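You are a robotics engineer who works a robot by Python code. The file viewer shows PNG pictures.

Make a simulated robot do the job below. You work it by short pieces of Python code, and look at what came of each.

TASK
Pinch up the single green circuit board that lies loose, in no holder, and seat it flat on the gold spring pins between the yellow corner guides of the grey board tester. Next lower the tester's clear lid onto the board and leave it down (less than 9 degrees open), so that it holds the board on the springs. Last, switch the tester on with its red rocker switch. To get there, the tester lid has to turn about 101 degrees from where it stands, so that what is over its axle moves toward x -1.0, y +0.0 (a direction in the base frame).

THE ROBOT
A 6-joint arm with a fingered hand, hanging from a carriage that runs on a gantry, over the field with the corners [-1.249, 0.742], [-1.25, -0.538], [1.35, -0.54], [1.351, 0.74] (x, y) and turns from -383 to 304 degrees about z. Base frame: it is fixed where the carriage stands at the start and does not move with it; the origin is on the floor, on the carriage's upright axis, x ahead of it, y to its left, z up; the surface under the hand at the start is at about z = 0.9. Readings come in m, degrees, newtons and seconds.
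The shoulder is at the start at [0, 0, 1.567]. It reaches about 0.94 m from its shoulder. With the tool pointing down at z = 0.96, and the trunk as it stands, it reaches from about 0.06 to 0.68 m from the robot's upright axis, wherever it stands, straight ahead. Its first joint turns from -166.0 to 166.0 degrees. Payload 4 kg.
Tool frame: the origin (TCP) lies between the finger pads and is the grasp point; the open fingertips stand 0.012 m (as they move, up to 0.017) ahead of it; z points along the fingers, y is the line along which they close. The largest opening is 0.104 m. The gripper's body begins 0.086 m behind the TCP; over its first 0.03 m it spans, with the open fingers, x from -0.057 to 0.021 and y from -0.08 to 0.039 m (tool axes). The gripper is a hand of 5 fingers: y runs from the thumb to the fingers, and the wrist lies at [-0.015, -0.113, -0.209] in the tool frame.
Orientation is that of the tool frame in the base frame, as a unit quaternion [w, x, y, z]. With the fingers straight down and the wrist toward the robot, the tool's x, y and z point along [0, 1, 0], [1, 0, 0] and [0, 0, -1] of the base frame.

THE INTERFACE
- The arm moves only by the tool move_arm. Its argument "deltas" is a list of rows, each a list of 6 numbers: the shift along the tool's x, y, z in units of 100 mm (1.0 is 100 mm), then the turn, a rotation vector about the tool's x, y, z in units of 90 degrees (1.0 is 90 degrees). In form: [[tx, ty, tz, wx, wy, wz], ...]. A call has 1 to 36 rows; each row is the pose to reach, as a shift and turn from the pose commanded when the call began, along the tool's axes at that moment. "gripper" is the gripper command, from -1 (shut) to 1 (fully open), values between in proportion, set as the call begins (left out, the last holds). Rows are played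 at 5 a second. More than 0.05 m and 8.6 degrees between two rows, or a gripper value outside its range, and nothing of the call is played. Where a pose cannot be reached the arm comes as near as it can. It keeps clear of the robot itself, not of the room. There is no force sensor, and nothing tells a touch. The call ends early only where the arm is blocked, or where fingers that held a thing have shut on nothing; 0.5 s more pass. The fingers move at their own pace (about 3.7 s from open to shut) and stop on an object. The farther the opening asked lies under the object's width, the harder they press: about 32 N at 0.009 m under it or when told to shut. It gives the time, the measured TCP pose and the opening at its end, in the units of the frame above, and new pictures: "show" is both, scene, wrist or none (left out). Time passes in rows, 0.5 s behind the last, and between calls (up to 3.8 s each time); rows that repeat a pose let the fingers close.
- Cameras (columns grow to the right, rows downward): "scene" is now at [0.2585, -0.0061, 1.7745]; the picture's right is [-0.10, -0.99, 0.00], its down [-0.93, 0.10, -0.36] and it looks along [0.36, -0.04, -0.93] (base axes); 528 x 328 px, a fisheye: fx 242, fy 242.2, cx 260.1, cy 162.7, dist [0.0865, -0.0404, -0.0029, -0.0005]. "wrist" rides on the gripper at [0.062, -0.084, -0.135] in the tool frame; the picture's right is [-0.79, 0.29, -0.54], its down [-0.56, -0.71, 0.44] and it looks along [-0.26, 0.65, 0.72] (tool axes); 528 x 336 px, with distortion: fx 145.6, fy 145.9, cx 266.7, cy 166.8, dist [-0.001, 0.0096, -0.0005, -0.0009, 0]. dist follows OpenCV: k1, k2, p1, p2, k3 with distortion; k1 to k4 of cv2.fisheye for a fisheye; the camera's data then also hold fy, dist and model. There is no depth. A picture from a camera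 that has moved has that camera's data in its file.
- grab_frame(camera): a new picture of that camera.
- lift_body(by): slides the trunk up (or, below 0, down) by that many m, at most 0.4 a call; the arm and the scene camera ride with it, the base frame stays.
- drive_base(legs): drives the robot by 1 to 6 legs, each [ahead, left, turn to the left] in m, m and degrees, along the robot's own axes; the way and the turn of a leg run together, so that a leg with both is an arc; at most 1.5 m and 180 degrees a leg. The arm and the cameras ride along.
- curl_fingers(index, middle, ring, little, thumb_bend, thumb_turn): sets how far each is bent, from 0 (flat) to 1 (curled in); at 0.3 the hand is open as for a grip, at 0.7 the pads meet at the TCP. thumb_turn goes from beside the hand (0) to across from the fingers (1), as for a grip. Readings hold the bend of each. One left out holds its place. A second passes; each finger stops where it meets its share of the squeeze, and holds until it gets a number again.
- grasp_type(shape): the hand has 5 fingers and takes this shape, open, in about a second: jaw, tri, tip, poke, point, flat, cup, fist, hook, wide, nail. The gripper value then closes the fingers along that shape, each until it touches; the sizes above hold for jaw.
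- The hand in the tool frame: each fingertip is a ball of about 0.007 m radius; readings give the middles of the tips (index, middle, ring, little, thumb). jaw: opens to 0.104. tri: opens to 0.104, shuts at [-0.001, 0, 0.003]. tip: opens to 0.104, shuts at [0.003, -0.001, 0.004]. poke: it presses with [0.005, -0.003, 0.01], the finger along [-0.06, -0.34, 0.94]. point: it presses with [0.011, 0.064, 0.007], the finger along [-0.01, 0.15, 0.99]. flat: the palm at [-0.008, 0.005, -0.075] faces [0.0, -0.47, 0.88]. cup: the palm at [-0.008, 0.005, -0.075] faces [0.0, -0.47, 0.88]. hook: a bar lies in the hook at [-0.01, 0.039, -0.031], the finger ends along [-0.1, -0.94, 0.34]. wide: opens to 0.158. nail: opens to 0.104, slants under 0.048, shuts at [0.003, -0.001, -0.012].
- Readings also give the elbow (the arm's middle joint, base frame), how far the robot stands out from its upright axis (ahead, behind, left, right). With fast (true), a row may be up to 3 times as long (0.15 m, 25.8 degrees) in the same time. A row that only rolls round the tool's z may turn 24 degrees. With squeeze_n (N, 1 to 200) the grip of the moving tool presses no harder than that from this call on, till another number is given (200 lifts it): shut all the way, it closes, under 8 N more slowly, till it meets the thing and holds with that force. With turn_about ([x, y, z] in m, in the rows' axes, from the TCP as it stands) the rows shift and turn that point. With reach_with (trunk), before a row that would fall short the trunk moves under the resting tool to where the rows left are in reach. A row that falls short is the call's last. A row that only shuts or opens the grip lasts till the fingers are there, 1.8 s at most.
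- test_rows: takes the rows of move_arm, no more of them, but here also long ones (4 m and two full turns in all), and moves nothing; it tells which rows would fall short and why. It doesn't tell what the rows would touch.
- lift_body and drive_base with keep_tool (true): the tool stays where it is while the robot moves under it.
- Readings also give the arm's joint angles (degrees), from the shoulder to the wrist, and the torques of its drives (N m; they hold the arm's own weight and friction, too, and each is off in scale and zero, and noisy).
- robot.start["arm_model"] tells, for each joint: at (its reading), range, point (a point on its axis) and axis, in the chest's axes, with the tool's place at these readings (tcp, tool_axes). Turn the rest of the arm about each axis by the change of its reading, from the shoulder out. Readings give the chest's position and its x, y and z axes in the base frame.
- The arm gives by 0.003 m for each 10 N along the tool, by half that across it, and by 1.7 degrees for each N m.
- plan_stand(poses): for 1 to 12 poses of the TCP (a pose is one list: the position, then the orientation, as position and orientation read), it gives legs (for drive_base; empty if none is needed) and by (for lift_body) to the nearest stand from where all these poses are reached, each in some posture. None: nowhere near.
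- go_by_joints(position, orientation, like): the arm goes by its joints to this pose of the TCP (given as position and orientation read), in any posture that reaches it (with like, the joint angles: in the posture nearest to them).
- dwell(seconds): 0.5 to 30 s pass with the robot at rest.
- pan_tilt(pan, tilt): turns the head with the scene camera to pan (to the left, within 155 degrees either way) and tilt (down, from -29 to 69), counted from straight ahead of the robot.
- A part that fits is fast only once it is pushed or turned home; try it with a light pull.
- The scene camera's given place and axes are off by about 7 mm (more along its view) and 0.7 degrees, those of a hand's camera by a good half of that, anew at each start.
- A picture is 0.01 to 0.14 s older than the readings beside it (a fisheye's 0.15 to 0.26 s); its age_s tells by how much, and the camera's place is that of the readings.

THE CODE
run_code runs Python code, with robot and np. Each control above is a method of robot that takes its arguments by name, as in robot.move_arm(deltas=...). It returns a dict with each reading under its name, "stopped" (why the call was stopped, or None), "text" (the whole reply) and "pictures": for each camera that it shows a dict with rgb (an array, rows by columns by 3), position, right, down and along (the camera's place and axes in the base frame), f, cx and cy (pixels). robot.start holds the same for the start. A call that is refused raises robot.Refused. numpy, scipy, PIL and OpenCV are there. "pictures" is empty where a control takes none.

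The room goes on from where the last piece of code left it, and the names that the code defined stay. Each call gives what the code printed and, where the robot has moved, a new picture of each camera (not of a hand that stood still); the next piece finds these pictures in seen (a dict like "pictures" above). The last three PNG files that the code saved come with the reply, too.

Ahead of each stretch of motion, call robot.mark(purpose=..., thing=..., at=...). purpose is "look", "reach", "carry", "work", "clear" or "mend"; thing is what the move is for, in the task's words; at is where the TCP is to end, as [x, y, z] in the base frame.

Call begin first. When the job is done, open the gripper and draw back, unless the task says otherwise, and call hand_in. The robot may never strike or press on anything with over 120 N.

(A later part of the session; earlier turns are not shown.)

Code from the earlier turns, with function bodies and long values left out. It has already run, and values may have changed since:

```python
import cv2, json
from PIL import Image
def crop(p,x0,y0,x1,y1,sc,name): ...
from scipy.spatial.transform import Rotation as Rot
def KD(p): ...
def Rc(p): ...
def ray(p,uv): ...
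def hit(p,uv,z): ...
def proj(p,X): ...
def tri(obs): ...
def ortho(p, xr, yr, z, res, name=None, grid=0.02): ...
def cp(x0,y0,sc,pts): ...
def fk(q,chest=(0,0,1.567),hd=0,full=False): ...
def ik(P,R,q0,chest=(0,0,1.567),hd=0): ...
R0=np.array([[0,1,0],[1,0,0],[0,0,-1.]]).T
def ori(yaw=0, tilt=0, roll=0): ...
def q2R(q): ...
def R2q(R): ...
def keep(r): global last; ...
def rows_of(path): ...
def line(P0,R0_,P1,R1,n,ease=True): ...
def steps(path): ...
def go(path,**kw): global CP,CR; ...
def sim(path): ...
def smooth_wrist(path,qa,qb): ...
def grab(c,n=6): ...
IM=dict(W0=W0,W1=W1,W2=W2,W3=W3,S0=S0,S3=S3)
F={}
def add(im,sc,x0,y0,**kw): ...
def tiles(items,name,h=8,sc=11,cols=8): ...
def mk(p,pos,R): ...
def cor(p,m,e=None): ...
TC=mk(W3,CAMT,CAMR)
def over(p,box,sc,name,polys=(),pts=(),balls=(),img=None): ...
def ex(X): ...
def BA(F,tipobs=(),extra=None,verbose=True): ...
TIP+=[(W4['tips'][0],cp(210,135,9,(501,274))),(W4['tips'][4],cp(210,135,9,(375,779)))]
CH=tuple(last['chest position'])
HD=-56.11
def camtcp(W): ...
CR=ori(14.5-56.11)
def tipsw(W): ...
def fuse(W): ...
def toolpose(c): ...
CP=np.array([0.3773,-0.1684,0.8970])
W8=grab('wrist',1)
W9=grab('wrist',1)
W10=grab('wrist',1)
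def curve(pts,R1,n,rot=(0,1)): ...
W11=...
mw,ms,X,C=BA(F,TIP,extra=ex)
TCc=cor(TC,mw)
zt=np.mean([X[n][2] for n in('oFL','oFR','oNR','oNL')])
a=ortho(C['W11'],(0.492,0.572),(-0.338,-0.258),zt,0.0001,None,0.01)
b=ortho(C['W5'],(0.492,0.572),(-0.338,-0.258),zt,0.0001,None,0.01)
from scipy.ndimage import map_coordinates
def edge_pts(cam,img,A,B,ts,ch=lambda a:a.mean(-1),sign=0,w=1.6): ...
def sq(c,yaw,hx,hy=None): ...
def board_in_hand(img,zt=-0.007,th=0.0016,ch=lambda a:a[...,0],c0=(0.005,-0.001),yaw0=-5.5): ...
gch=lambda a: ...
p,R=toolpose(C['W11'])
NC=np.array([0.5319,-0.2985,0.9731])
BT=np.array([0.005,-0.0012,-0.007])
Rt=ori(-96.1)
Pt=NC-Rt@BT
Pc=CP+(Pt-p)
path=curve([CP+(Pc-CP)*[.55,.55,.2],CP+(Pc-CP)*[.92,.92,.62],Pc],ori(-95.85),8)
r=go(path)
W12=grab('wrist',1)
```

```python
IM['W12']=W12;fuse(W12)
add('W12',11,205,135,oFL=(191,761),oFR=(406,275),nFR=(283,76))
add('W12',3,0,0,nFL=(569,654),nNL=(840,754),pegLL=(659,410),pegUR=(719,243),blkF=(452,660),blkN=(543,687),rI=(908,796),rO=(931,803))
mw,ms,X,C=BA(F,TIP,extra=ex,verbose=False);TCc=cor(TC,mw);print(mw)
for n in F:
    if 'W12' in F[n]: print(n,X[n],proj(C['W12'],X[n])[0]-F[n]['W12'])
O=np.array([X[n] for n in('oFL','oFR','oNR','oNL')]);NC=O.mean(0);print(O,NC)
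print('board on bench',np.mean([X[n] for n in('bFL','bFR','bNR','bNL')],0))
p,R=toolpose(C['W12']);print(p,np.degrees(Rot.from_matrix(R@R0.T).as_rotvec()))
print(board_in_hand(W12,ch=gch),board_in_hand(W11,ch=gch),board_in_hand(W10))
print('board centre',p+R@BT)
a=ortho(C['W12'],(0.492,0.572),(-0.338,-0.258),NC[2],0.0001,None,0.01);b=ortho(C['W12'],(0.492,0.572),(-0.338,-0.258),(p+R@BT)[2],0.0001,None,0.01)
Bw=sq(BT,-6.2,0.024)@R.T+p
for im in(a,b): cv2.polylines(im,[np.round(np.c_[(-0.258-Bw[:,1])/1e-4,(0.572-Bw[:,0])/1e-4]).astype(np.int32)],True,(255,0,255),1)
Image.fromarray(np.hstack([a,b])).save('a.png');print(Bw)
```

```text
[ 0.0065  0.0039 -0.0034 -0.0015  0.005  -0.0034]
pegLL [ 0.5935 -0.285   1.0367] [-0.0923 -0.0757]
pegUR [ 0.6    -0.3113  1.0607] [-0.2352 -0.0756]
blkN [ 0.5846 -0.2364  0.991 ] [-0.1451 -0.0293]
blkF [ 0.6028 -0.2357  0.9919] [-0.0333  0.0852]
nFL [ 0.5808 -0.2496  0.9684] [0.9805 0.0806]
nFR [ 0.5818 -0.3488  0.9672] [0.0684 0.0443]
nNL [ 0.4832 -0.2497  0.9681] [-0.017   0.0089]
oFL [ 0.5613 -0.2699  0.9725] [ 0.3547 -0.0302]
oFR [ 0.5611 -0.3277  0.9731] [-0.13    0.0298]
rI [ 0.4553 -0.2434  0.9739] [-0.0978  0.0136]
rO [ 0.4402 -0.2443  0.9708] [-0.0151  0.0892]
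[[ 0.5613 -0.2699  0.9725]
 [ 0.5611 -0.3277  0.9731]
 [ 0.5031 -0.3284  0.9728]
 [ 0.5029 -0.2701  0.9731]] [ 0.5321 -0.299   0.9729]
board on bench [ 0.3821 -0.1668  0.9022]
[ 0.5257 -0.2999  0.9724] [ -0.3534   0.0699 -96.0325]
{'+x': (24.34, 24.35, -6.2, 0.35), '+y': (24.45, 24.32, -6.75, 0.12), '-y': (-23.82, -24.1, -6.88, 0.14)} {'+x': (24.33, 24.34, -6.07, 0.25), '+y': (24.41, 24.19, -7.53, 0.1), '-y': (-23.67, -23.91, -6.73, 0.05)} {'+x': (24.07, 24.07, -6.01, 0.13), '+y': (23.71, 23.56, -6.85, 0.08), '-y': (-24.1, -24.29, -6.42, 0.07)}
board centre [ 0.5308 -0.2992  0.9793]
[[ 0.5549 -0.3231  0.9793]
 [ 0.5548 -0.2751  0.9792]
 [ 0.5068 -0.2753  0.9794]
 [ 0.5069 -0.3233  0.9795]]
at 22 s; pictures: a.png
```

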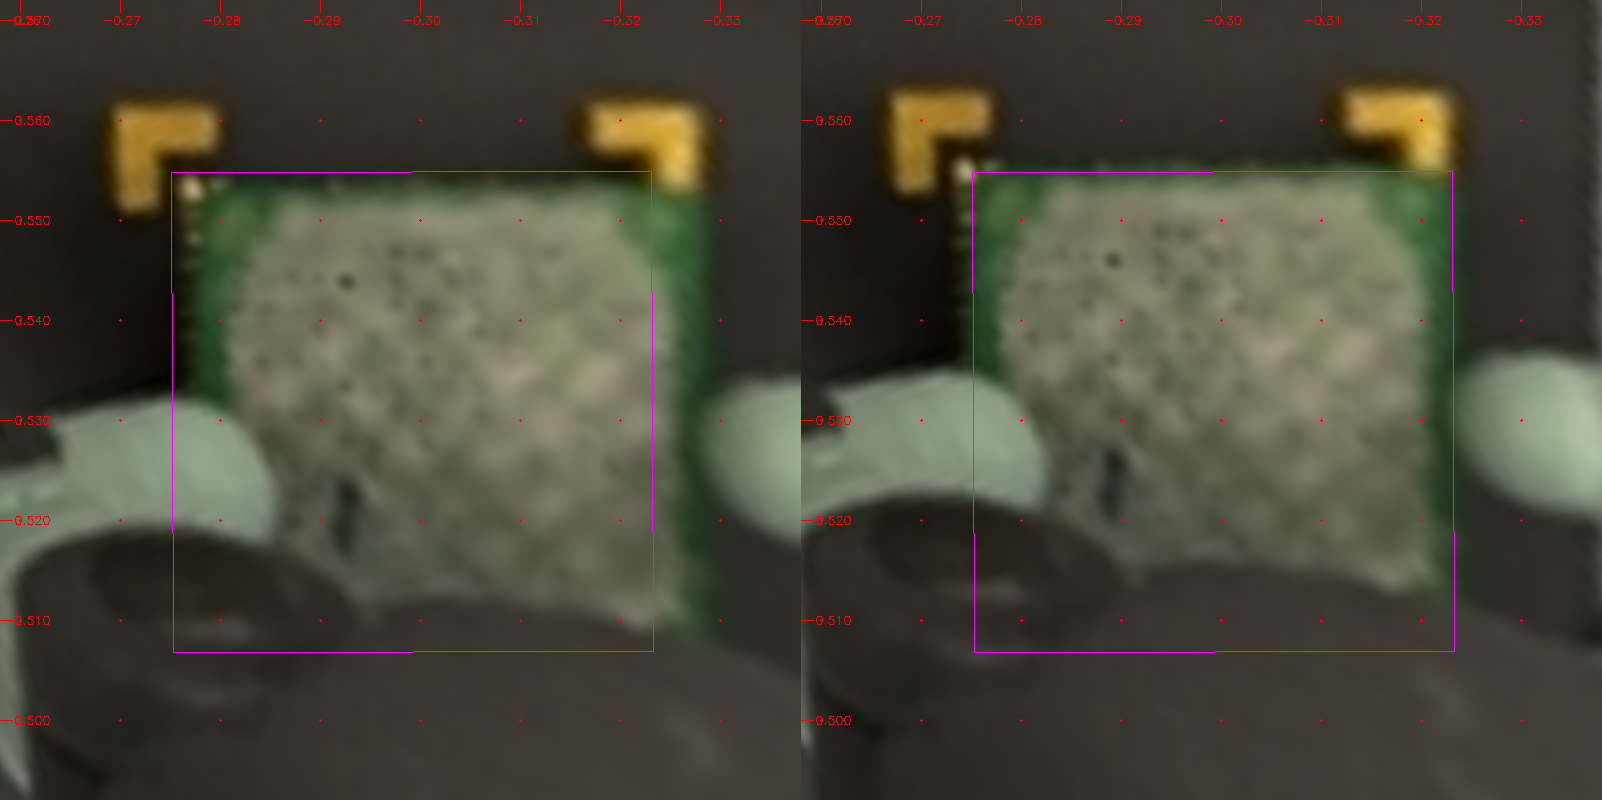

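```python
P=CP+np.array([0.0012,0.0005,-0.0038])
r=go([(CP+(P-CP)*[.8,.8,.5],CR),(P,CR)])
W13=grab('wrist',1);print(camtcp(W13)[0],CP)
def guides_in_tool(img,ztool,c0,yaw0=-6.05):
    Rm=Rot.from_euler('z',yaw0,degrees=True).as_matrix();c=np.array([*c0,ztool]);L=lambda x,y:c+Rm@np.array([x,y,0])/1e3
    red=lambda a:a[...,0];o={}
    for nm,A,B,ax in (('L x out',(29,-21),(29,-27),0),('L x in',(24.8,-19.5),(24.8,-22.5),0),('L y out',(21,-29),(27,-29),1),('L y in',(19.5,-24.8),(22.5,-24.8),1),('R x out',(29,21),(29,27),0),('R x in',(24.8,19.5),(24.8,22.5),0),('R y out',(22,29),(27,29),1)):
        uv=edge_pts(TCc,img,L(*A),L(*B),np.linspace(0,1,4),red,w=1.3);o[nm]=round(float(((hit(TCc,uv,ztool)-c)@Rm)[:,ax].mean()*1e3),2)
    return o
n12=R.T@(np.array([0.5322,-0.29875,NC[2]])-p);print(n12,guides_in_tool(W12,n12[2],n12[:2]))
print(guides_in_tool(W13,n12[2]-0.0038,BT[:2]));print(board_in_hand(W13,ch=gch,c0=BT[:2],yaw0=-6.2))
crop(W13,205,135,305,235,11,'a.png')
```

```text
{'stopped': None, 't': 23.3, 'position': [0.5272, -0.2982, 0.968], 'orientation': [0.002, 0.999, -0.054, -0.002], 'opening': 0.0405, 'joint angles': [-20.2, 21.5, 0.0, 65.3, 56.8, -51.2, 4.2], 'joint torques': [3.29, 16.64, -2.65, 5.83, -0.38, 0.74, -0.12]}
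err mm [0.1478 0.5561 0.0995] deg [-0.2171  0.2405 -0.3381]
[ 0.5284 -0.2988  0.968 ] [ 0.5271 -0.2988  0.9679]
[ 0.0063 -0.0018 -0.0006] {'L x out': 29.04, 'L x in': 24.76, 'L y out': -28.96, 'L y in': -24.85, 'R x out': 29.15, 'R x in': 24.85, 'R y out': 28.94}
{'L x out': 29.46, 'L x in': 25.25, 'L y out': -29.07, 'L y in': -24.99, 'R x out': 29.66, 'R x in': 25.28, 'R y out': 29.06}
{'+x': (24.24, 24.24, -5.91, 0.34), '+y': (24.94, 24.81, -7.33, 0.2), '-y': (-23.93, -23.78, -5.47, 0.11)}
at 23 s; pictures: scene, wrist, a.png
```

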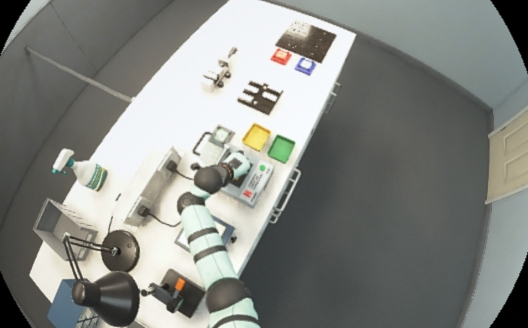

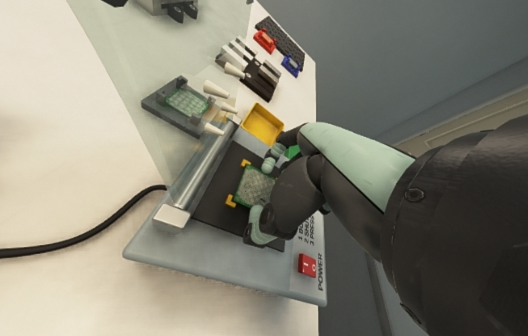

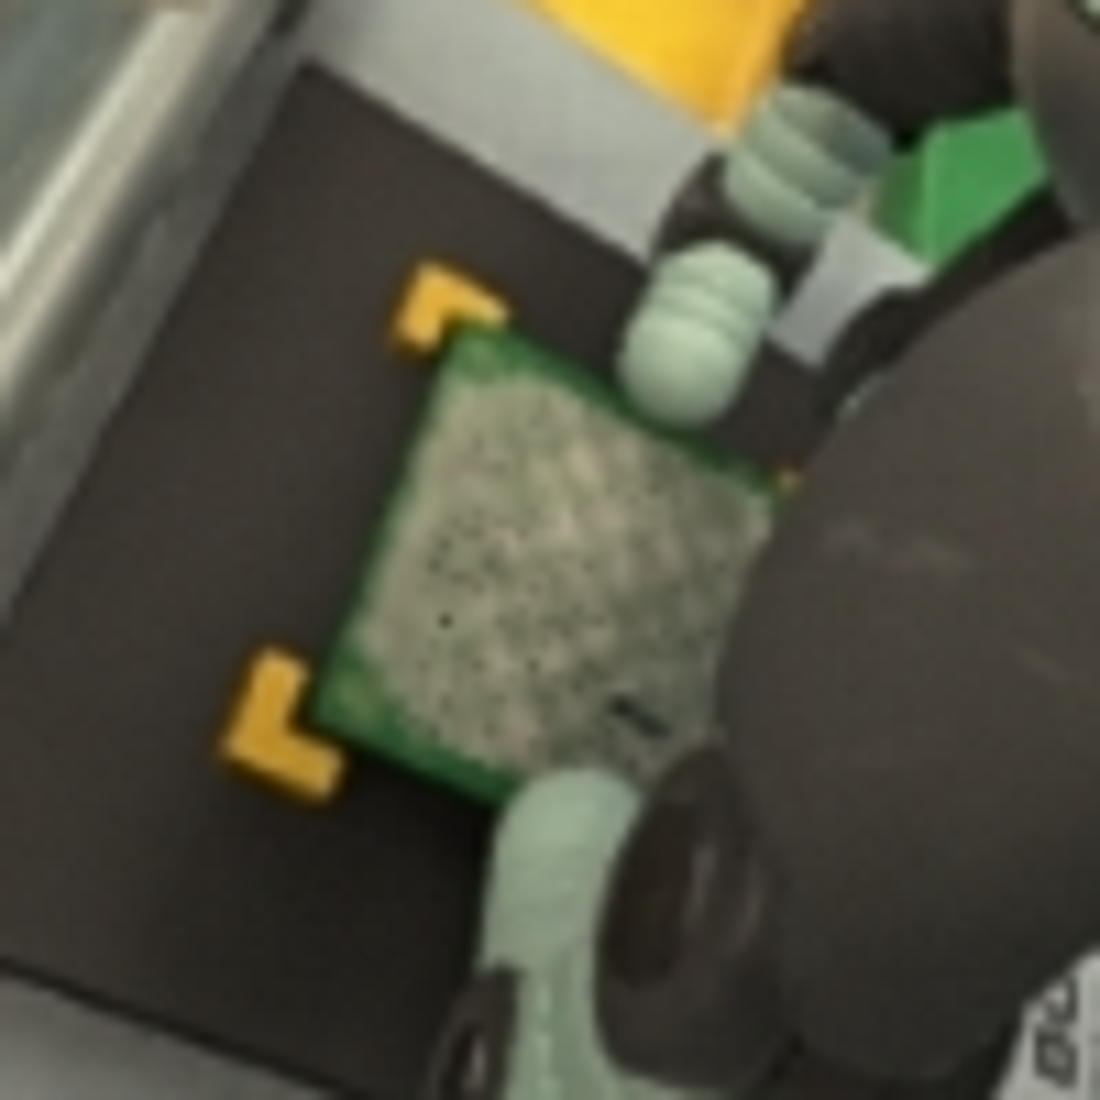

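```python
P=CP+np.array([0.0003,0,-0.0048])
r=go([(CP+(P-CP)*[1,1,.25],CR),(CP+(P-CP)*[1,1,.65],CR),(P,CR)]);print(r['fingertips'])
W14=grab('wrist',1);print(camtcp(W14)[0],CP)
print(guides_in_tool(W14,n12[2]-0.0086,BT[:2]));print(board_in_hand(W14,ch=gch,c0=BT[:2],yaw0=-6.2))
a=over(TCc,(215,145,287,230),11,None,img=W13);b=over(TCc,(215,145,287,230),11,None,img=W14)
Image.fromarray(np.hstack([a,b])).save('a.png')
```

```text
{'stopped': None, 't': 24.3, 'position': [0.5279, -0.2997, 0.9638], 'orientation': [0.002, 0.999, -0.054, -0.002], 'opening': 0.0407, 'joint angles': [-20.1, 21.4, 0.0, 64.6, 55.9, -50.8, 5.4], 'joint torques': [4.24, 17.14, -2.29, 5.03, -0.42, 0.55, -0.11]}
err mm [ 0.5478 -0.9439  0.6995] deg [-0.2171  0.2405 -0.3381]
[[0.0075, 0.0273, -0.0118], [-0.0101, -0.0027, -0.0565], [-0.0267, -0.0061, -0.0638], [-0.0414, -0.009, -0.0689], [0.0012, -0.0296, -0.0122]]
[ 0.5286 -0.2984  0.9638] [ 0.5274 -0.2988  0.9631]
{'L x out': 29.45, 'L x in': 25.28, 'L y out': -29.08, 'L y in': -25.23, 'R x out': 29.49, 'R x in': 25.31, 'R y out': 28.71}
{'+x': (24.03, 24.03, -6.27, 0.39), '+y': (24.72, 24.65, -6.88, 0.19), '-y': (-23.56, -23.52, -6.04, 0.09)}
at 24 s; pictures: scene, wrist, a.png
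```

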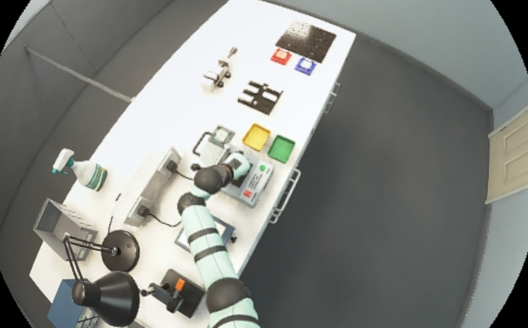

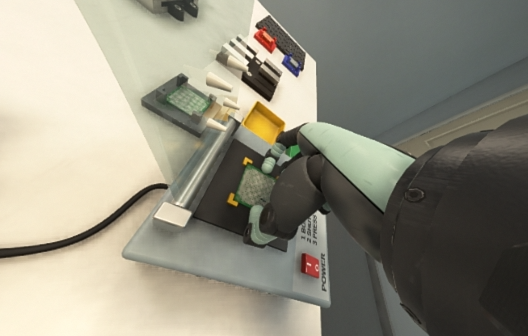

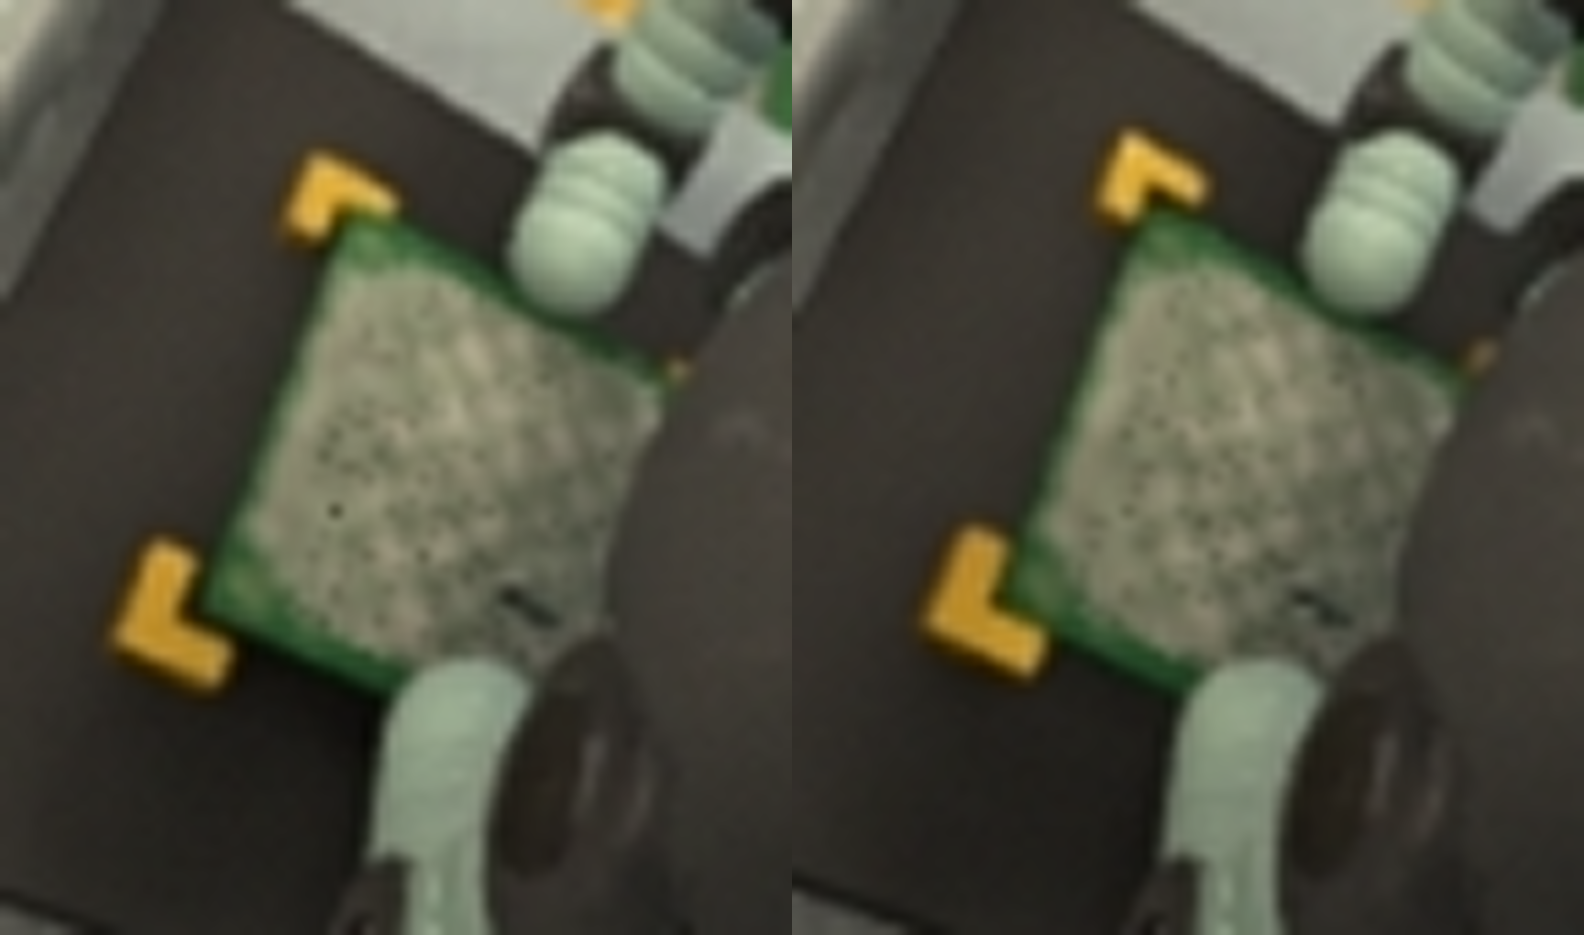

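```python
robot.mark(purpose='clear',thing='green circuit board',at=[0.5274,-0.2988,0.995])
r=go([(CP,CR),(CP,CR)],gripper=-0.06);print(r['fingertips'])
W15=grab('wrist',1)
if r['stopped'] is None and r['opening']>0.046:
    r=go([(CP+[0,0,d],CR) for d in (0.004,0.012,0.023,0.032)]);print(r['fingertips'])
W16=grab('wrist',1)
a=over(TCc,(205,145,287,240),9,None,img=W15);b=over(TCc,(205,145,287,240),9,None,img=W16)
Image.fromarray(np.hstack([a,b])).save('a.png')
```

```text
{'stopped': None, 't': 25.6, 'position': [0.5281, -0.2997, 0.9641], 'orientation': [0.003, 0.999, -0.053, -0.002], 'opening': 0.0487, 'joint angles': [-20.2, 21.4, 0.0, 64.6, 55.9, -50.7, 5.3], 'joint torques': [3.42, 15.75, -2.66, 5.19, -0.3, 0.64, -0.08]}
err mm [ 0.7478 -0.9439  0.9995] deg [-0.3315  0.2463 -0.2237]
[[0.0084, 0.0299, -0.0112], [-0.0101, -0.0027, -0.0565], [-0.0267, -0.0061, -0.0638], [-0.0414, -0.009, -0.0689], [-0.0002, -0.0344, -0.013]]
{'stopped': None, 't': 26.9, 'position': [0.5274, -0.2991, 0.9957], 'orientation': [0.002, 0.999, -0.053, -0.002], 'opening': 0.0491, 'joint angles': [-20.8, 21.8, 0.0, 70.2, 63.3, -53.9, -3.2], 'joint torques': [3.2, 17.66, -2.12, 5.41, -0.31, 0.74, -0.14]}
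err mm [ 0.0478 -0.3439  0.5995] deg [-0.2171  0.2405 -0.2237]
[[0.0092, 0.0308, -0.0107], [-0.0093, -0.0034, -0.0474], [-0.0254, -0.0081, -0.056], [-0.0412, -0.0103, -0.0616], [-0.0004, -0.0334, -0.0113]]
at 27 s; pictures: scene, wrist, a.png
```

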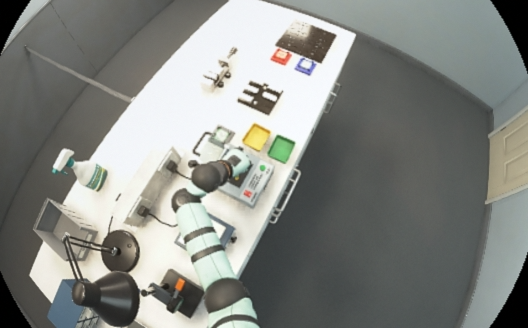

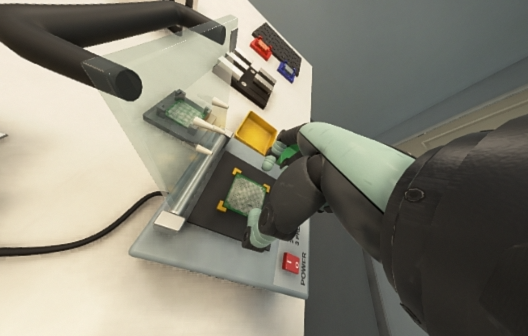

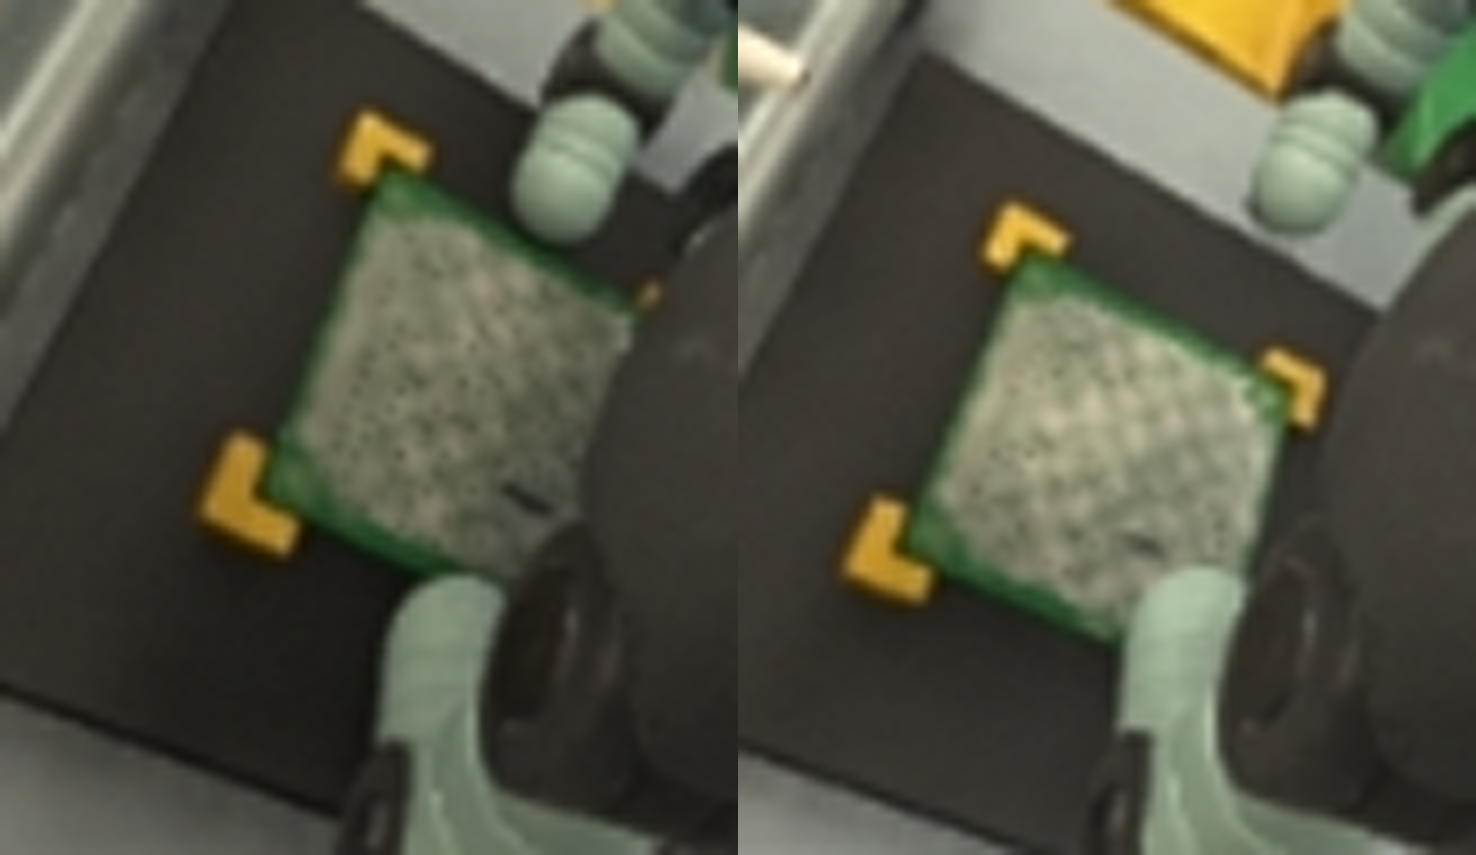

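```python
IM['W16']=W16;fuse(W16)
add('W16',9,205,145,oFL=(843-738,575),oFR=(1013-738,200),oNR=(1329-738,377),nFR=(925-738,52))
mw,ms,X,C=BA(F,TIP,extra=ex,verbose=False);TCc=cor(TC,mw)
ortho(C['W16'],(0.492,0.572),(-0.338,-0.258),0.9722,0.0001,'b.png',0.01)
HG=np.array([0.5937,0.9865]);HB=np.array([0.654,1.0775])
balls=[(np.array([HG[0],y,HG[1]]),.005) for y in(-0.255,-0.3,-0.34)]+[(np.array([HB[0],y,HB[1]]),.004) for y in(-0.27,-0.3,-0.33)]
over(C['W16'],(0,0,330,250),4,'a.png',balls=balls)
a=over(C['W4'],(245,0,345,110),7,None,balls=balls);b=over(C['W1'],(200,226,310,336),7,None,balls=balls)
Image.fromarray(np.hstack([a,b])).save('c.png')
```

```text
at 27 s; pictures: b.png, a.png, c.png
```

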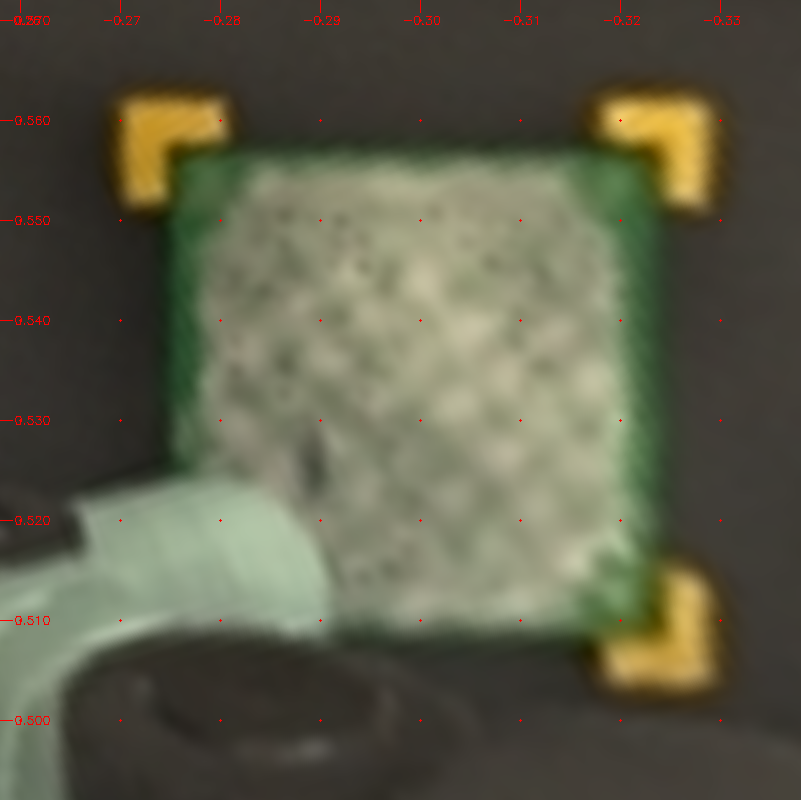

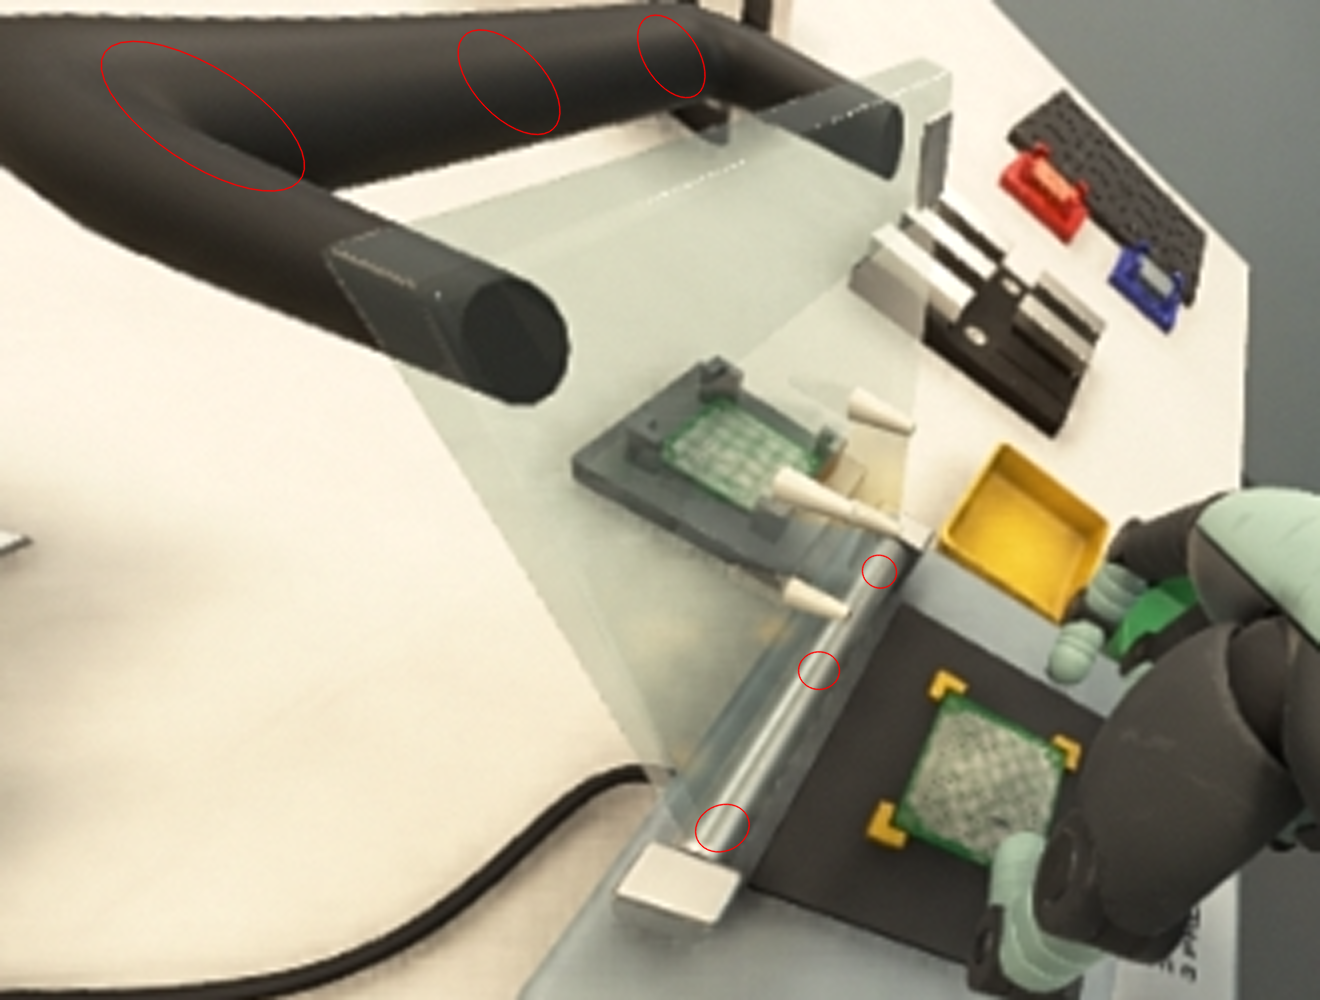

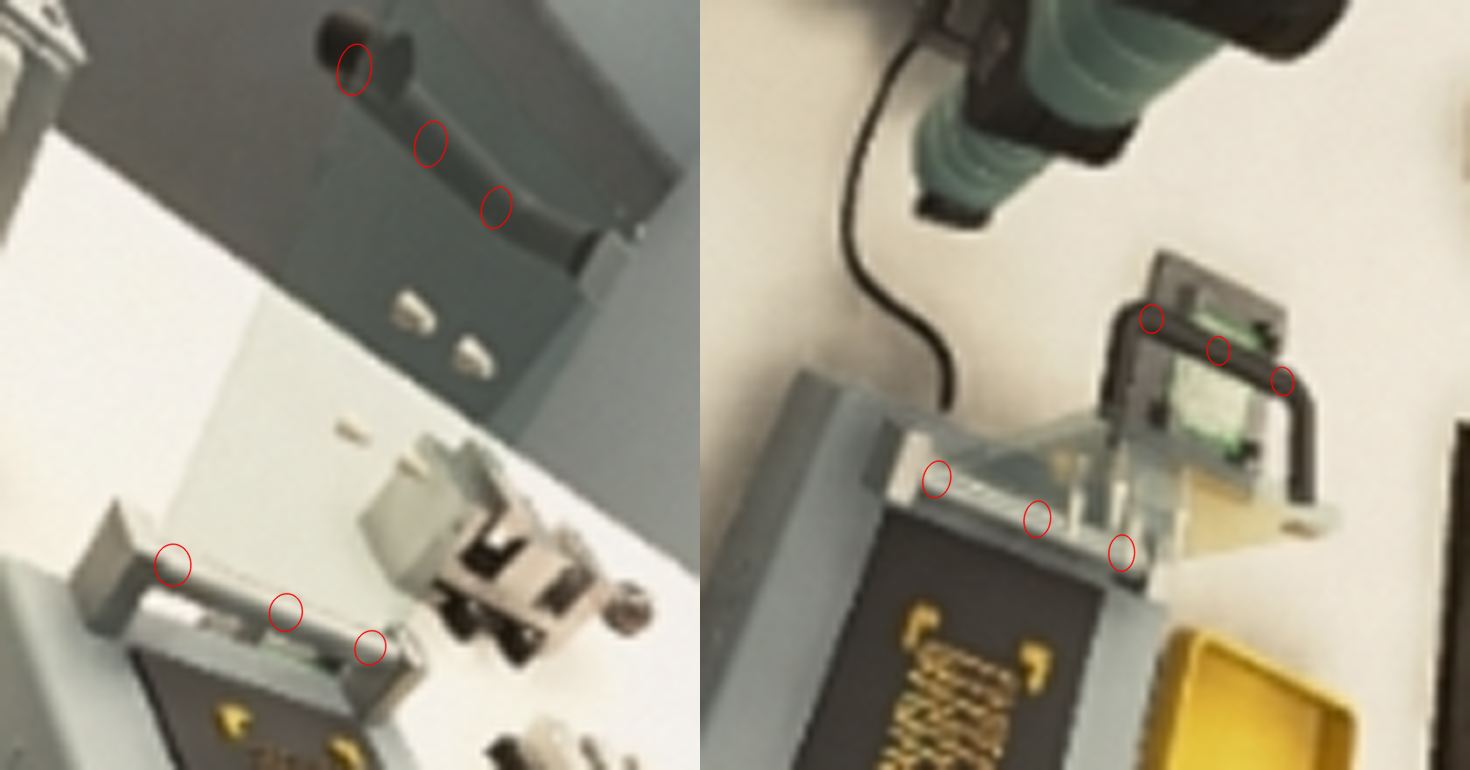

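```python
HG=np.array([0.5937,0.9855]);HB=np.array([0.6548,1.0778]);YL=-0.299
rad=np.linalg.norm(HB-HG);a0=np.degrees(np.arctan2(HB[1]-HG[1],-(HB[0]-HG[0])));print(rad,a0)
def bar(d,y=YL):
    a=np.radians(a0-d);return np.array([HG[0]-rad*np.cos(a),y,HG[1]+rad*np.sin(a)])
for ch in [(-0.02,-0.314,1.567),(0.0,-0.314,1.567),(0.0,-0.30,1.567),(0.03,-0.314,1.567)]:
    print(ch)
    for nm,P,Rr in [('over',np.array([0.60,YL,1.135]),ori(0,-10)),('pre',bar(0)-ori(0,-22)[:,2]*.04,ori(0,-22)),('0',bar(0),ori(0,-22)),('50',bar(50),ori(0,12)),('105',bar(105),ori(0,50)),('sw',np.array([0.455,-0.248,0.985]),ori(0,25))]:
        q,e=ik(P,Rr,[0,30,0,60,0,-60,0],ch);print('  ',nm,P,q.round(0),round(e,4))
for yaw in(-52,-54,-56):
    q,e=ik(np.array([0.535,-0.31,1.13]),ori(yaw,-3),last['joint angles'],CH,HD);print(yaw,q.round(0),e)
```

```text
0.11069101137852168 123.50343698241423
(-0.02, -0.314, 1.567)
   over [ 0.6   -0.299  1.135] [  0.  32.   0.  81.  -0. -86.   0.] 0.0
   pre [ 0.6698 -0.299   1.1149] [  0.  59.   0.  28.  -0. -72.   0.] 0.0
   0 [ 0.6548 -0.299   1.0778] [ -0.  55.   0.  30.  -0. -70.   0.] 0.0
   50 [ 0.5623 -0.299   1.0916] [ -0.  11.   0.  98.   0. -60.  -0.] 0.0
   105 [ 0.4887 -0.299   1.0206] [ -0. -10.   0.  84.   0.  12.   0.] 0.0
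   sw [ 0.455 -0.248  0.985] [-14. -10.   0.  96.  13. -23.   1.] 0.0
(0.0, -0.314, 1.567)
   over [ 0.6   -0.299  1.135] [ -0.  29.   0.  86.   0. -88.  -0.] 0.0
   pre [ 0.6698 -0.299   1.1149] [  0.  51.   0.  44.  -0. -80.   0.] 0.0
   0 [ 0.6548 -0.299   1.0778] [  0.  48.   0.  44.  -0. -77.   0.] 0.0
   50 [ 0.5623 -0.299   1.0916] [ -0.   8.   0. 101.   0. -60.  -0.] 0.0
   105 [ 0.4887 -0.299   1.0206] [ -0. -13.   0.  87.   0.  13.   0.] 0.0
   sw [ 0.455 -0.248  0.985] [-15. -13.   0.  98.  15. -23.   1.] 0.0
(0.0, -0.3, 1.567)
   over [ 0.6   -0.299  1.135] [ -2.  30.   0.  85.  22. -88. -21.] 0.0
   pre [ 0.6698 -0.299   1.1149] [  2.  51.   0.  43.  -2. -80.   1.] 0.0
   0 [ 0.6548 -0.299   1.0778] [  1.  48.   0.  44.  -2. -77.   0.] 0.0
   50 [ 0.5623 -0.299   1.0916] [  3.   8.   0. 101.  -4. -60.   2.] 0.0
   105 [ 0.4887 -0.299   1.0206] [  5. -13.   0.  87.  -5.  13.  -1.] 0.0
   sw [ 0.455 -0.248  0.985] [-11. -14.   0.  99.  11. -23.   1.] 0.0
(0.03, -0.314, 1.567)
   over [ 0.6   -0.299  1.135] [ -0.  25.   0.  93.   0. -91.   0.] 0.0
   pre [ 0.6698 -0.299   1.1149] [  0.  44.   0.  58.  -0. -87.   0.] 0.0
   0 [ 0.6548 -0.299   1.0778] [  0.  40.   0.  58.  -0. -83.   0.] 0.0
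   50 [ 0.5623 -0.299   1.0916] [ -0.   4.   0. 107.   0. -62.  -0.] 0.0
   105 [ 0.4887 -0.299   1.0206] [ -0. -17.   0.  90.   0.  14.   0.] 0.0
   sw [ 0.455 -0.248  0.985] [-18. -17.   0. 102.  17. -22.   2.] 0.0
-52 [  5.  22.   0.  96. -47. -83.  39.] 1.7485345209622055e-16
-54 [ -3.  19.   0.  99.   4. -84.  -3.] 4.4371263320509644e-15
-56 [-10.  22.   0.  96.  49. -83. -40.] 1.2502286611192411e-14
at 27 s; pictures: none, as the robot has not moved
```

```python
robot.mark(purpose='reach',thing="tester's clear lid (its handle)",at=bar(0).tolist())
path=line(CP,CR,[0.53,-0.303,1.125],ori(-54,3),9);print(steps(path))
q=last['joint angles']
for P_,R_ in path:
    q,e=ik(P_,R_,q,CH,HD);print(q.round(0),round(e,4))
t=robot.test_rows(deltas=rows_of(path))['text'];print(t)
if t.startswith('every'):
    r=go(path)
    W17=grab('wrist',1)
    if r['stopped'] is None:
        th=np.radians(54);h=np.radians(HD)
        d=np.array([[np.cos(h),np.sin(h)],[-np.sin(h),np.cos(h)]])@(np.array([-0.018,-0.314])-np.array(r['chest position'][:2]))
        V=np.array([[np.sin(th),-(1-np.cos(th))],[1-np.cos(th),np.sin(th)]])/th;v=np.linalg.solve(V,d);print(v)
        r_before=r
        r=keep(robot.drive_base(legs=[[float(v[0]),float(v[1]),54]]));print(r['text'])
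        W18=grab('wrist',1);print(camtcp(W18)[0])
        crop(W17,0,0,528,336,3,'a.png');crop(W18,0,0,528,336,3,'b.png')
```

```text
(np.float64(0.018010388534927747), np.float64(5.812359819560609))
[-20.  21.   0.  74.  62. -55.  -6.] 0.0
[-19.  19.   0.  78.  61. -57. -11.] 0.0
[-18.  18.   0.  83.  58. -59. -15.] 0.0
[-17.  17.   0.  88.  55. -62. -20.] 0.0
[-15.  16.   0.  93.  50. -66. -23.] 0.0
[-13.  15.   0.  97.  44. -69. -24.] 0.0
[-10.  14.   0. 100.  34. -73. -21.] 0.0
[ -6.  14.   0. 102.  20. -76. -13.] 0.0
[ -2.  14.   0. 104.   0. -78.  -0.] 0.0
every row is in reach
fingertips at the last pose, as now bent (base frame): [[0.555, -0.322, 1.138], [0.518, -0.304, 1.172], [0.503, -0.31, 1.181], [0.488, -0.317, 1.187], [0.51, -0.276, 1.136]]
{'stopped': None, 't': 29.2, 'position': [0.5276, -0.3013, 1.1239], 'orientation': [0.025, 0.951, 0.307, 0.006], 'opening': 0.0491, 'joint angles': [-3.1, 13.6, 0.0, 104.1, 4.7, -77.7, -3.8], 'joint torques': [3.6, 15.09, -2.19, 6.28, -0.43, 0.81, -0.13]}
err mm [-2.4  1.7 -1.1] deg [-0.0828  0.2188 -0.2239]
[ 0.038 -0.515]
{'stopped': None, 't': 32.3, 'position': [0.5325, -0.3014, 1.1247], 'orientation': [0.019, 0.709, 0.705, 0.017], 'opening': 0.0491, 'joint angles': [-3.1, 13.6, 0.0, 104.1, 4.6, -77.7, -3.6], 'joint torques': [3.35, 14.89, -2.36, 6.94, -0.52, 0.71, -0.1]}
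t: 32.3
position: [0.5325, -0.3014, 1.1247]
orientation: [0.019, 0.709, 0.705, 0.017]
opening: 0.0491
shape: nail
bend: [0.59, 0.93, 0.95, 0.97, 0.38, 1.0]
fingertips: [[0.0092, 0.0308, -0.0107], [-0.0093, -0.0034, -0.0474], [-0.0254, -0.0081, -0.056], [-0.0412, -0.0103, -0.0616], [-0.0004, -0.0334, -0.0113]]
joint angles: [-3.1, 13.6, 0.0, 104.1, 4.6, -77.7, -3.6]
joint torques: [3.35, 14.89, -2.36, 6.94, -0.52, 0.71, -0.1]
elbow: [0.1071, -0.317, 1.2116]
trunk travel left (down, up): [-0.517, 0.081]
robot x, y, heading: [-0.0205, -0.3143, -2.3]
stands out: [0.618, 0.094, 0.111, 0.094]
chest position: [-0.0202, -0.3164, 1.5673]
chest axes: [[0.9993, -0.0379, 0.0], [0.0379, 0.9993, 0.0], [0.0, 0.0, 1.0]]
head pan, tilt: [-5.9, 68.8]
[ 0.5343 -0.3018  1.1246]
at 32 s; pictures: scene, wrist, a.png, b.png
```

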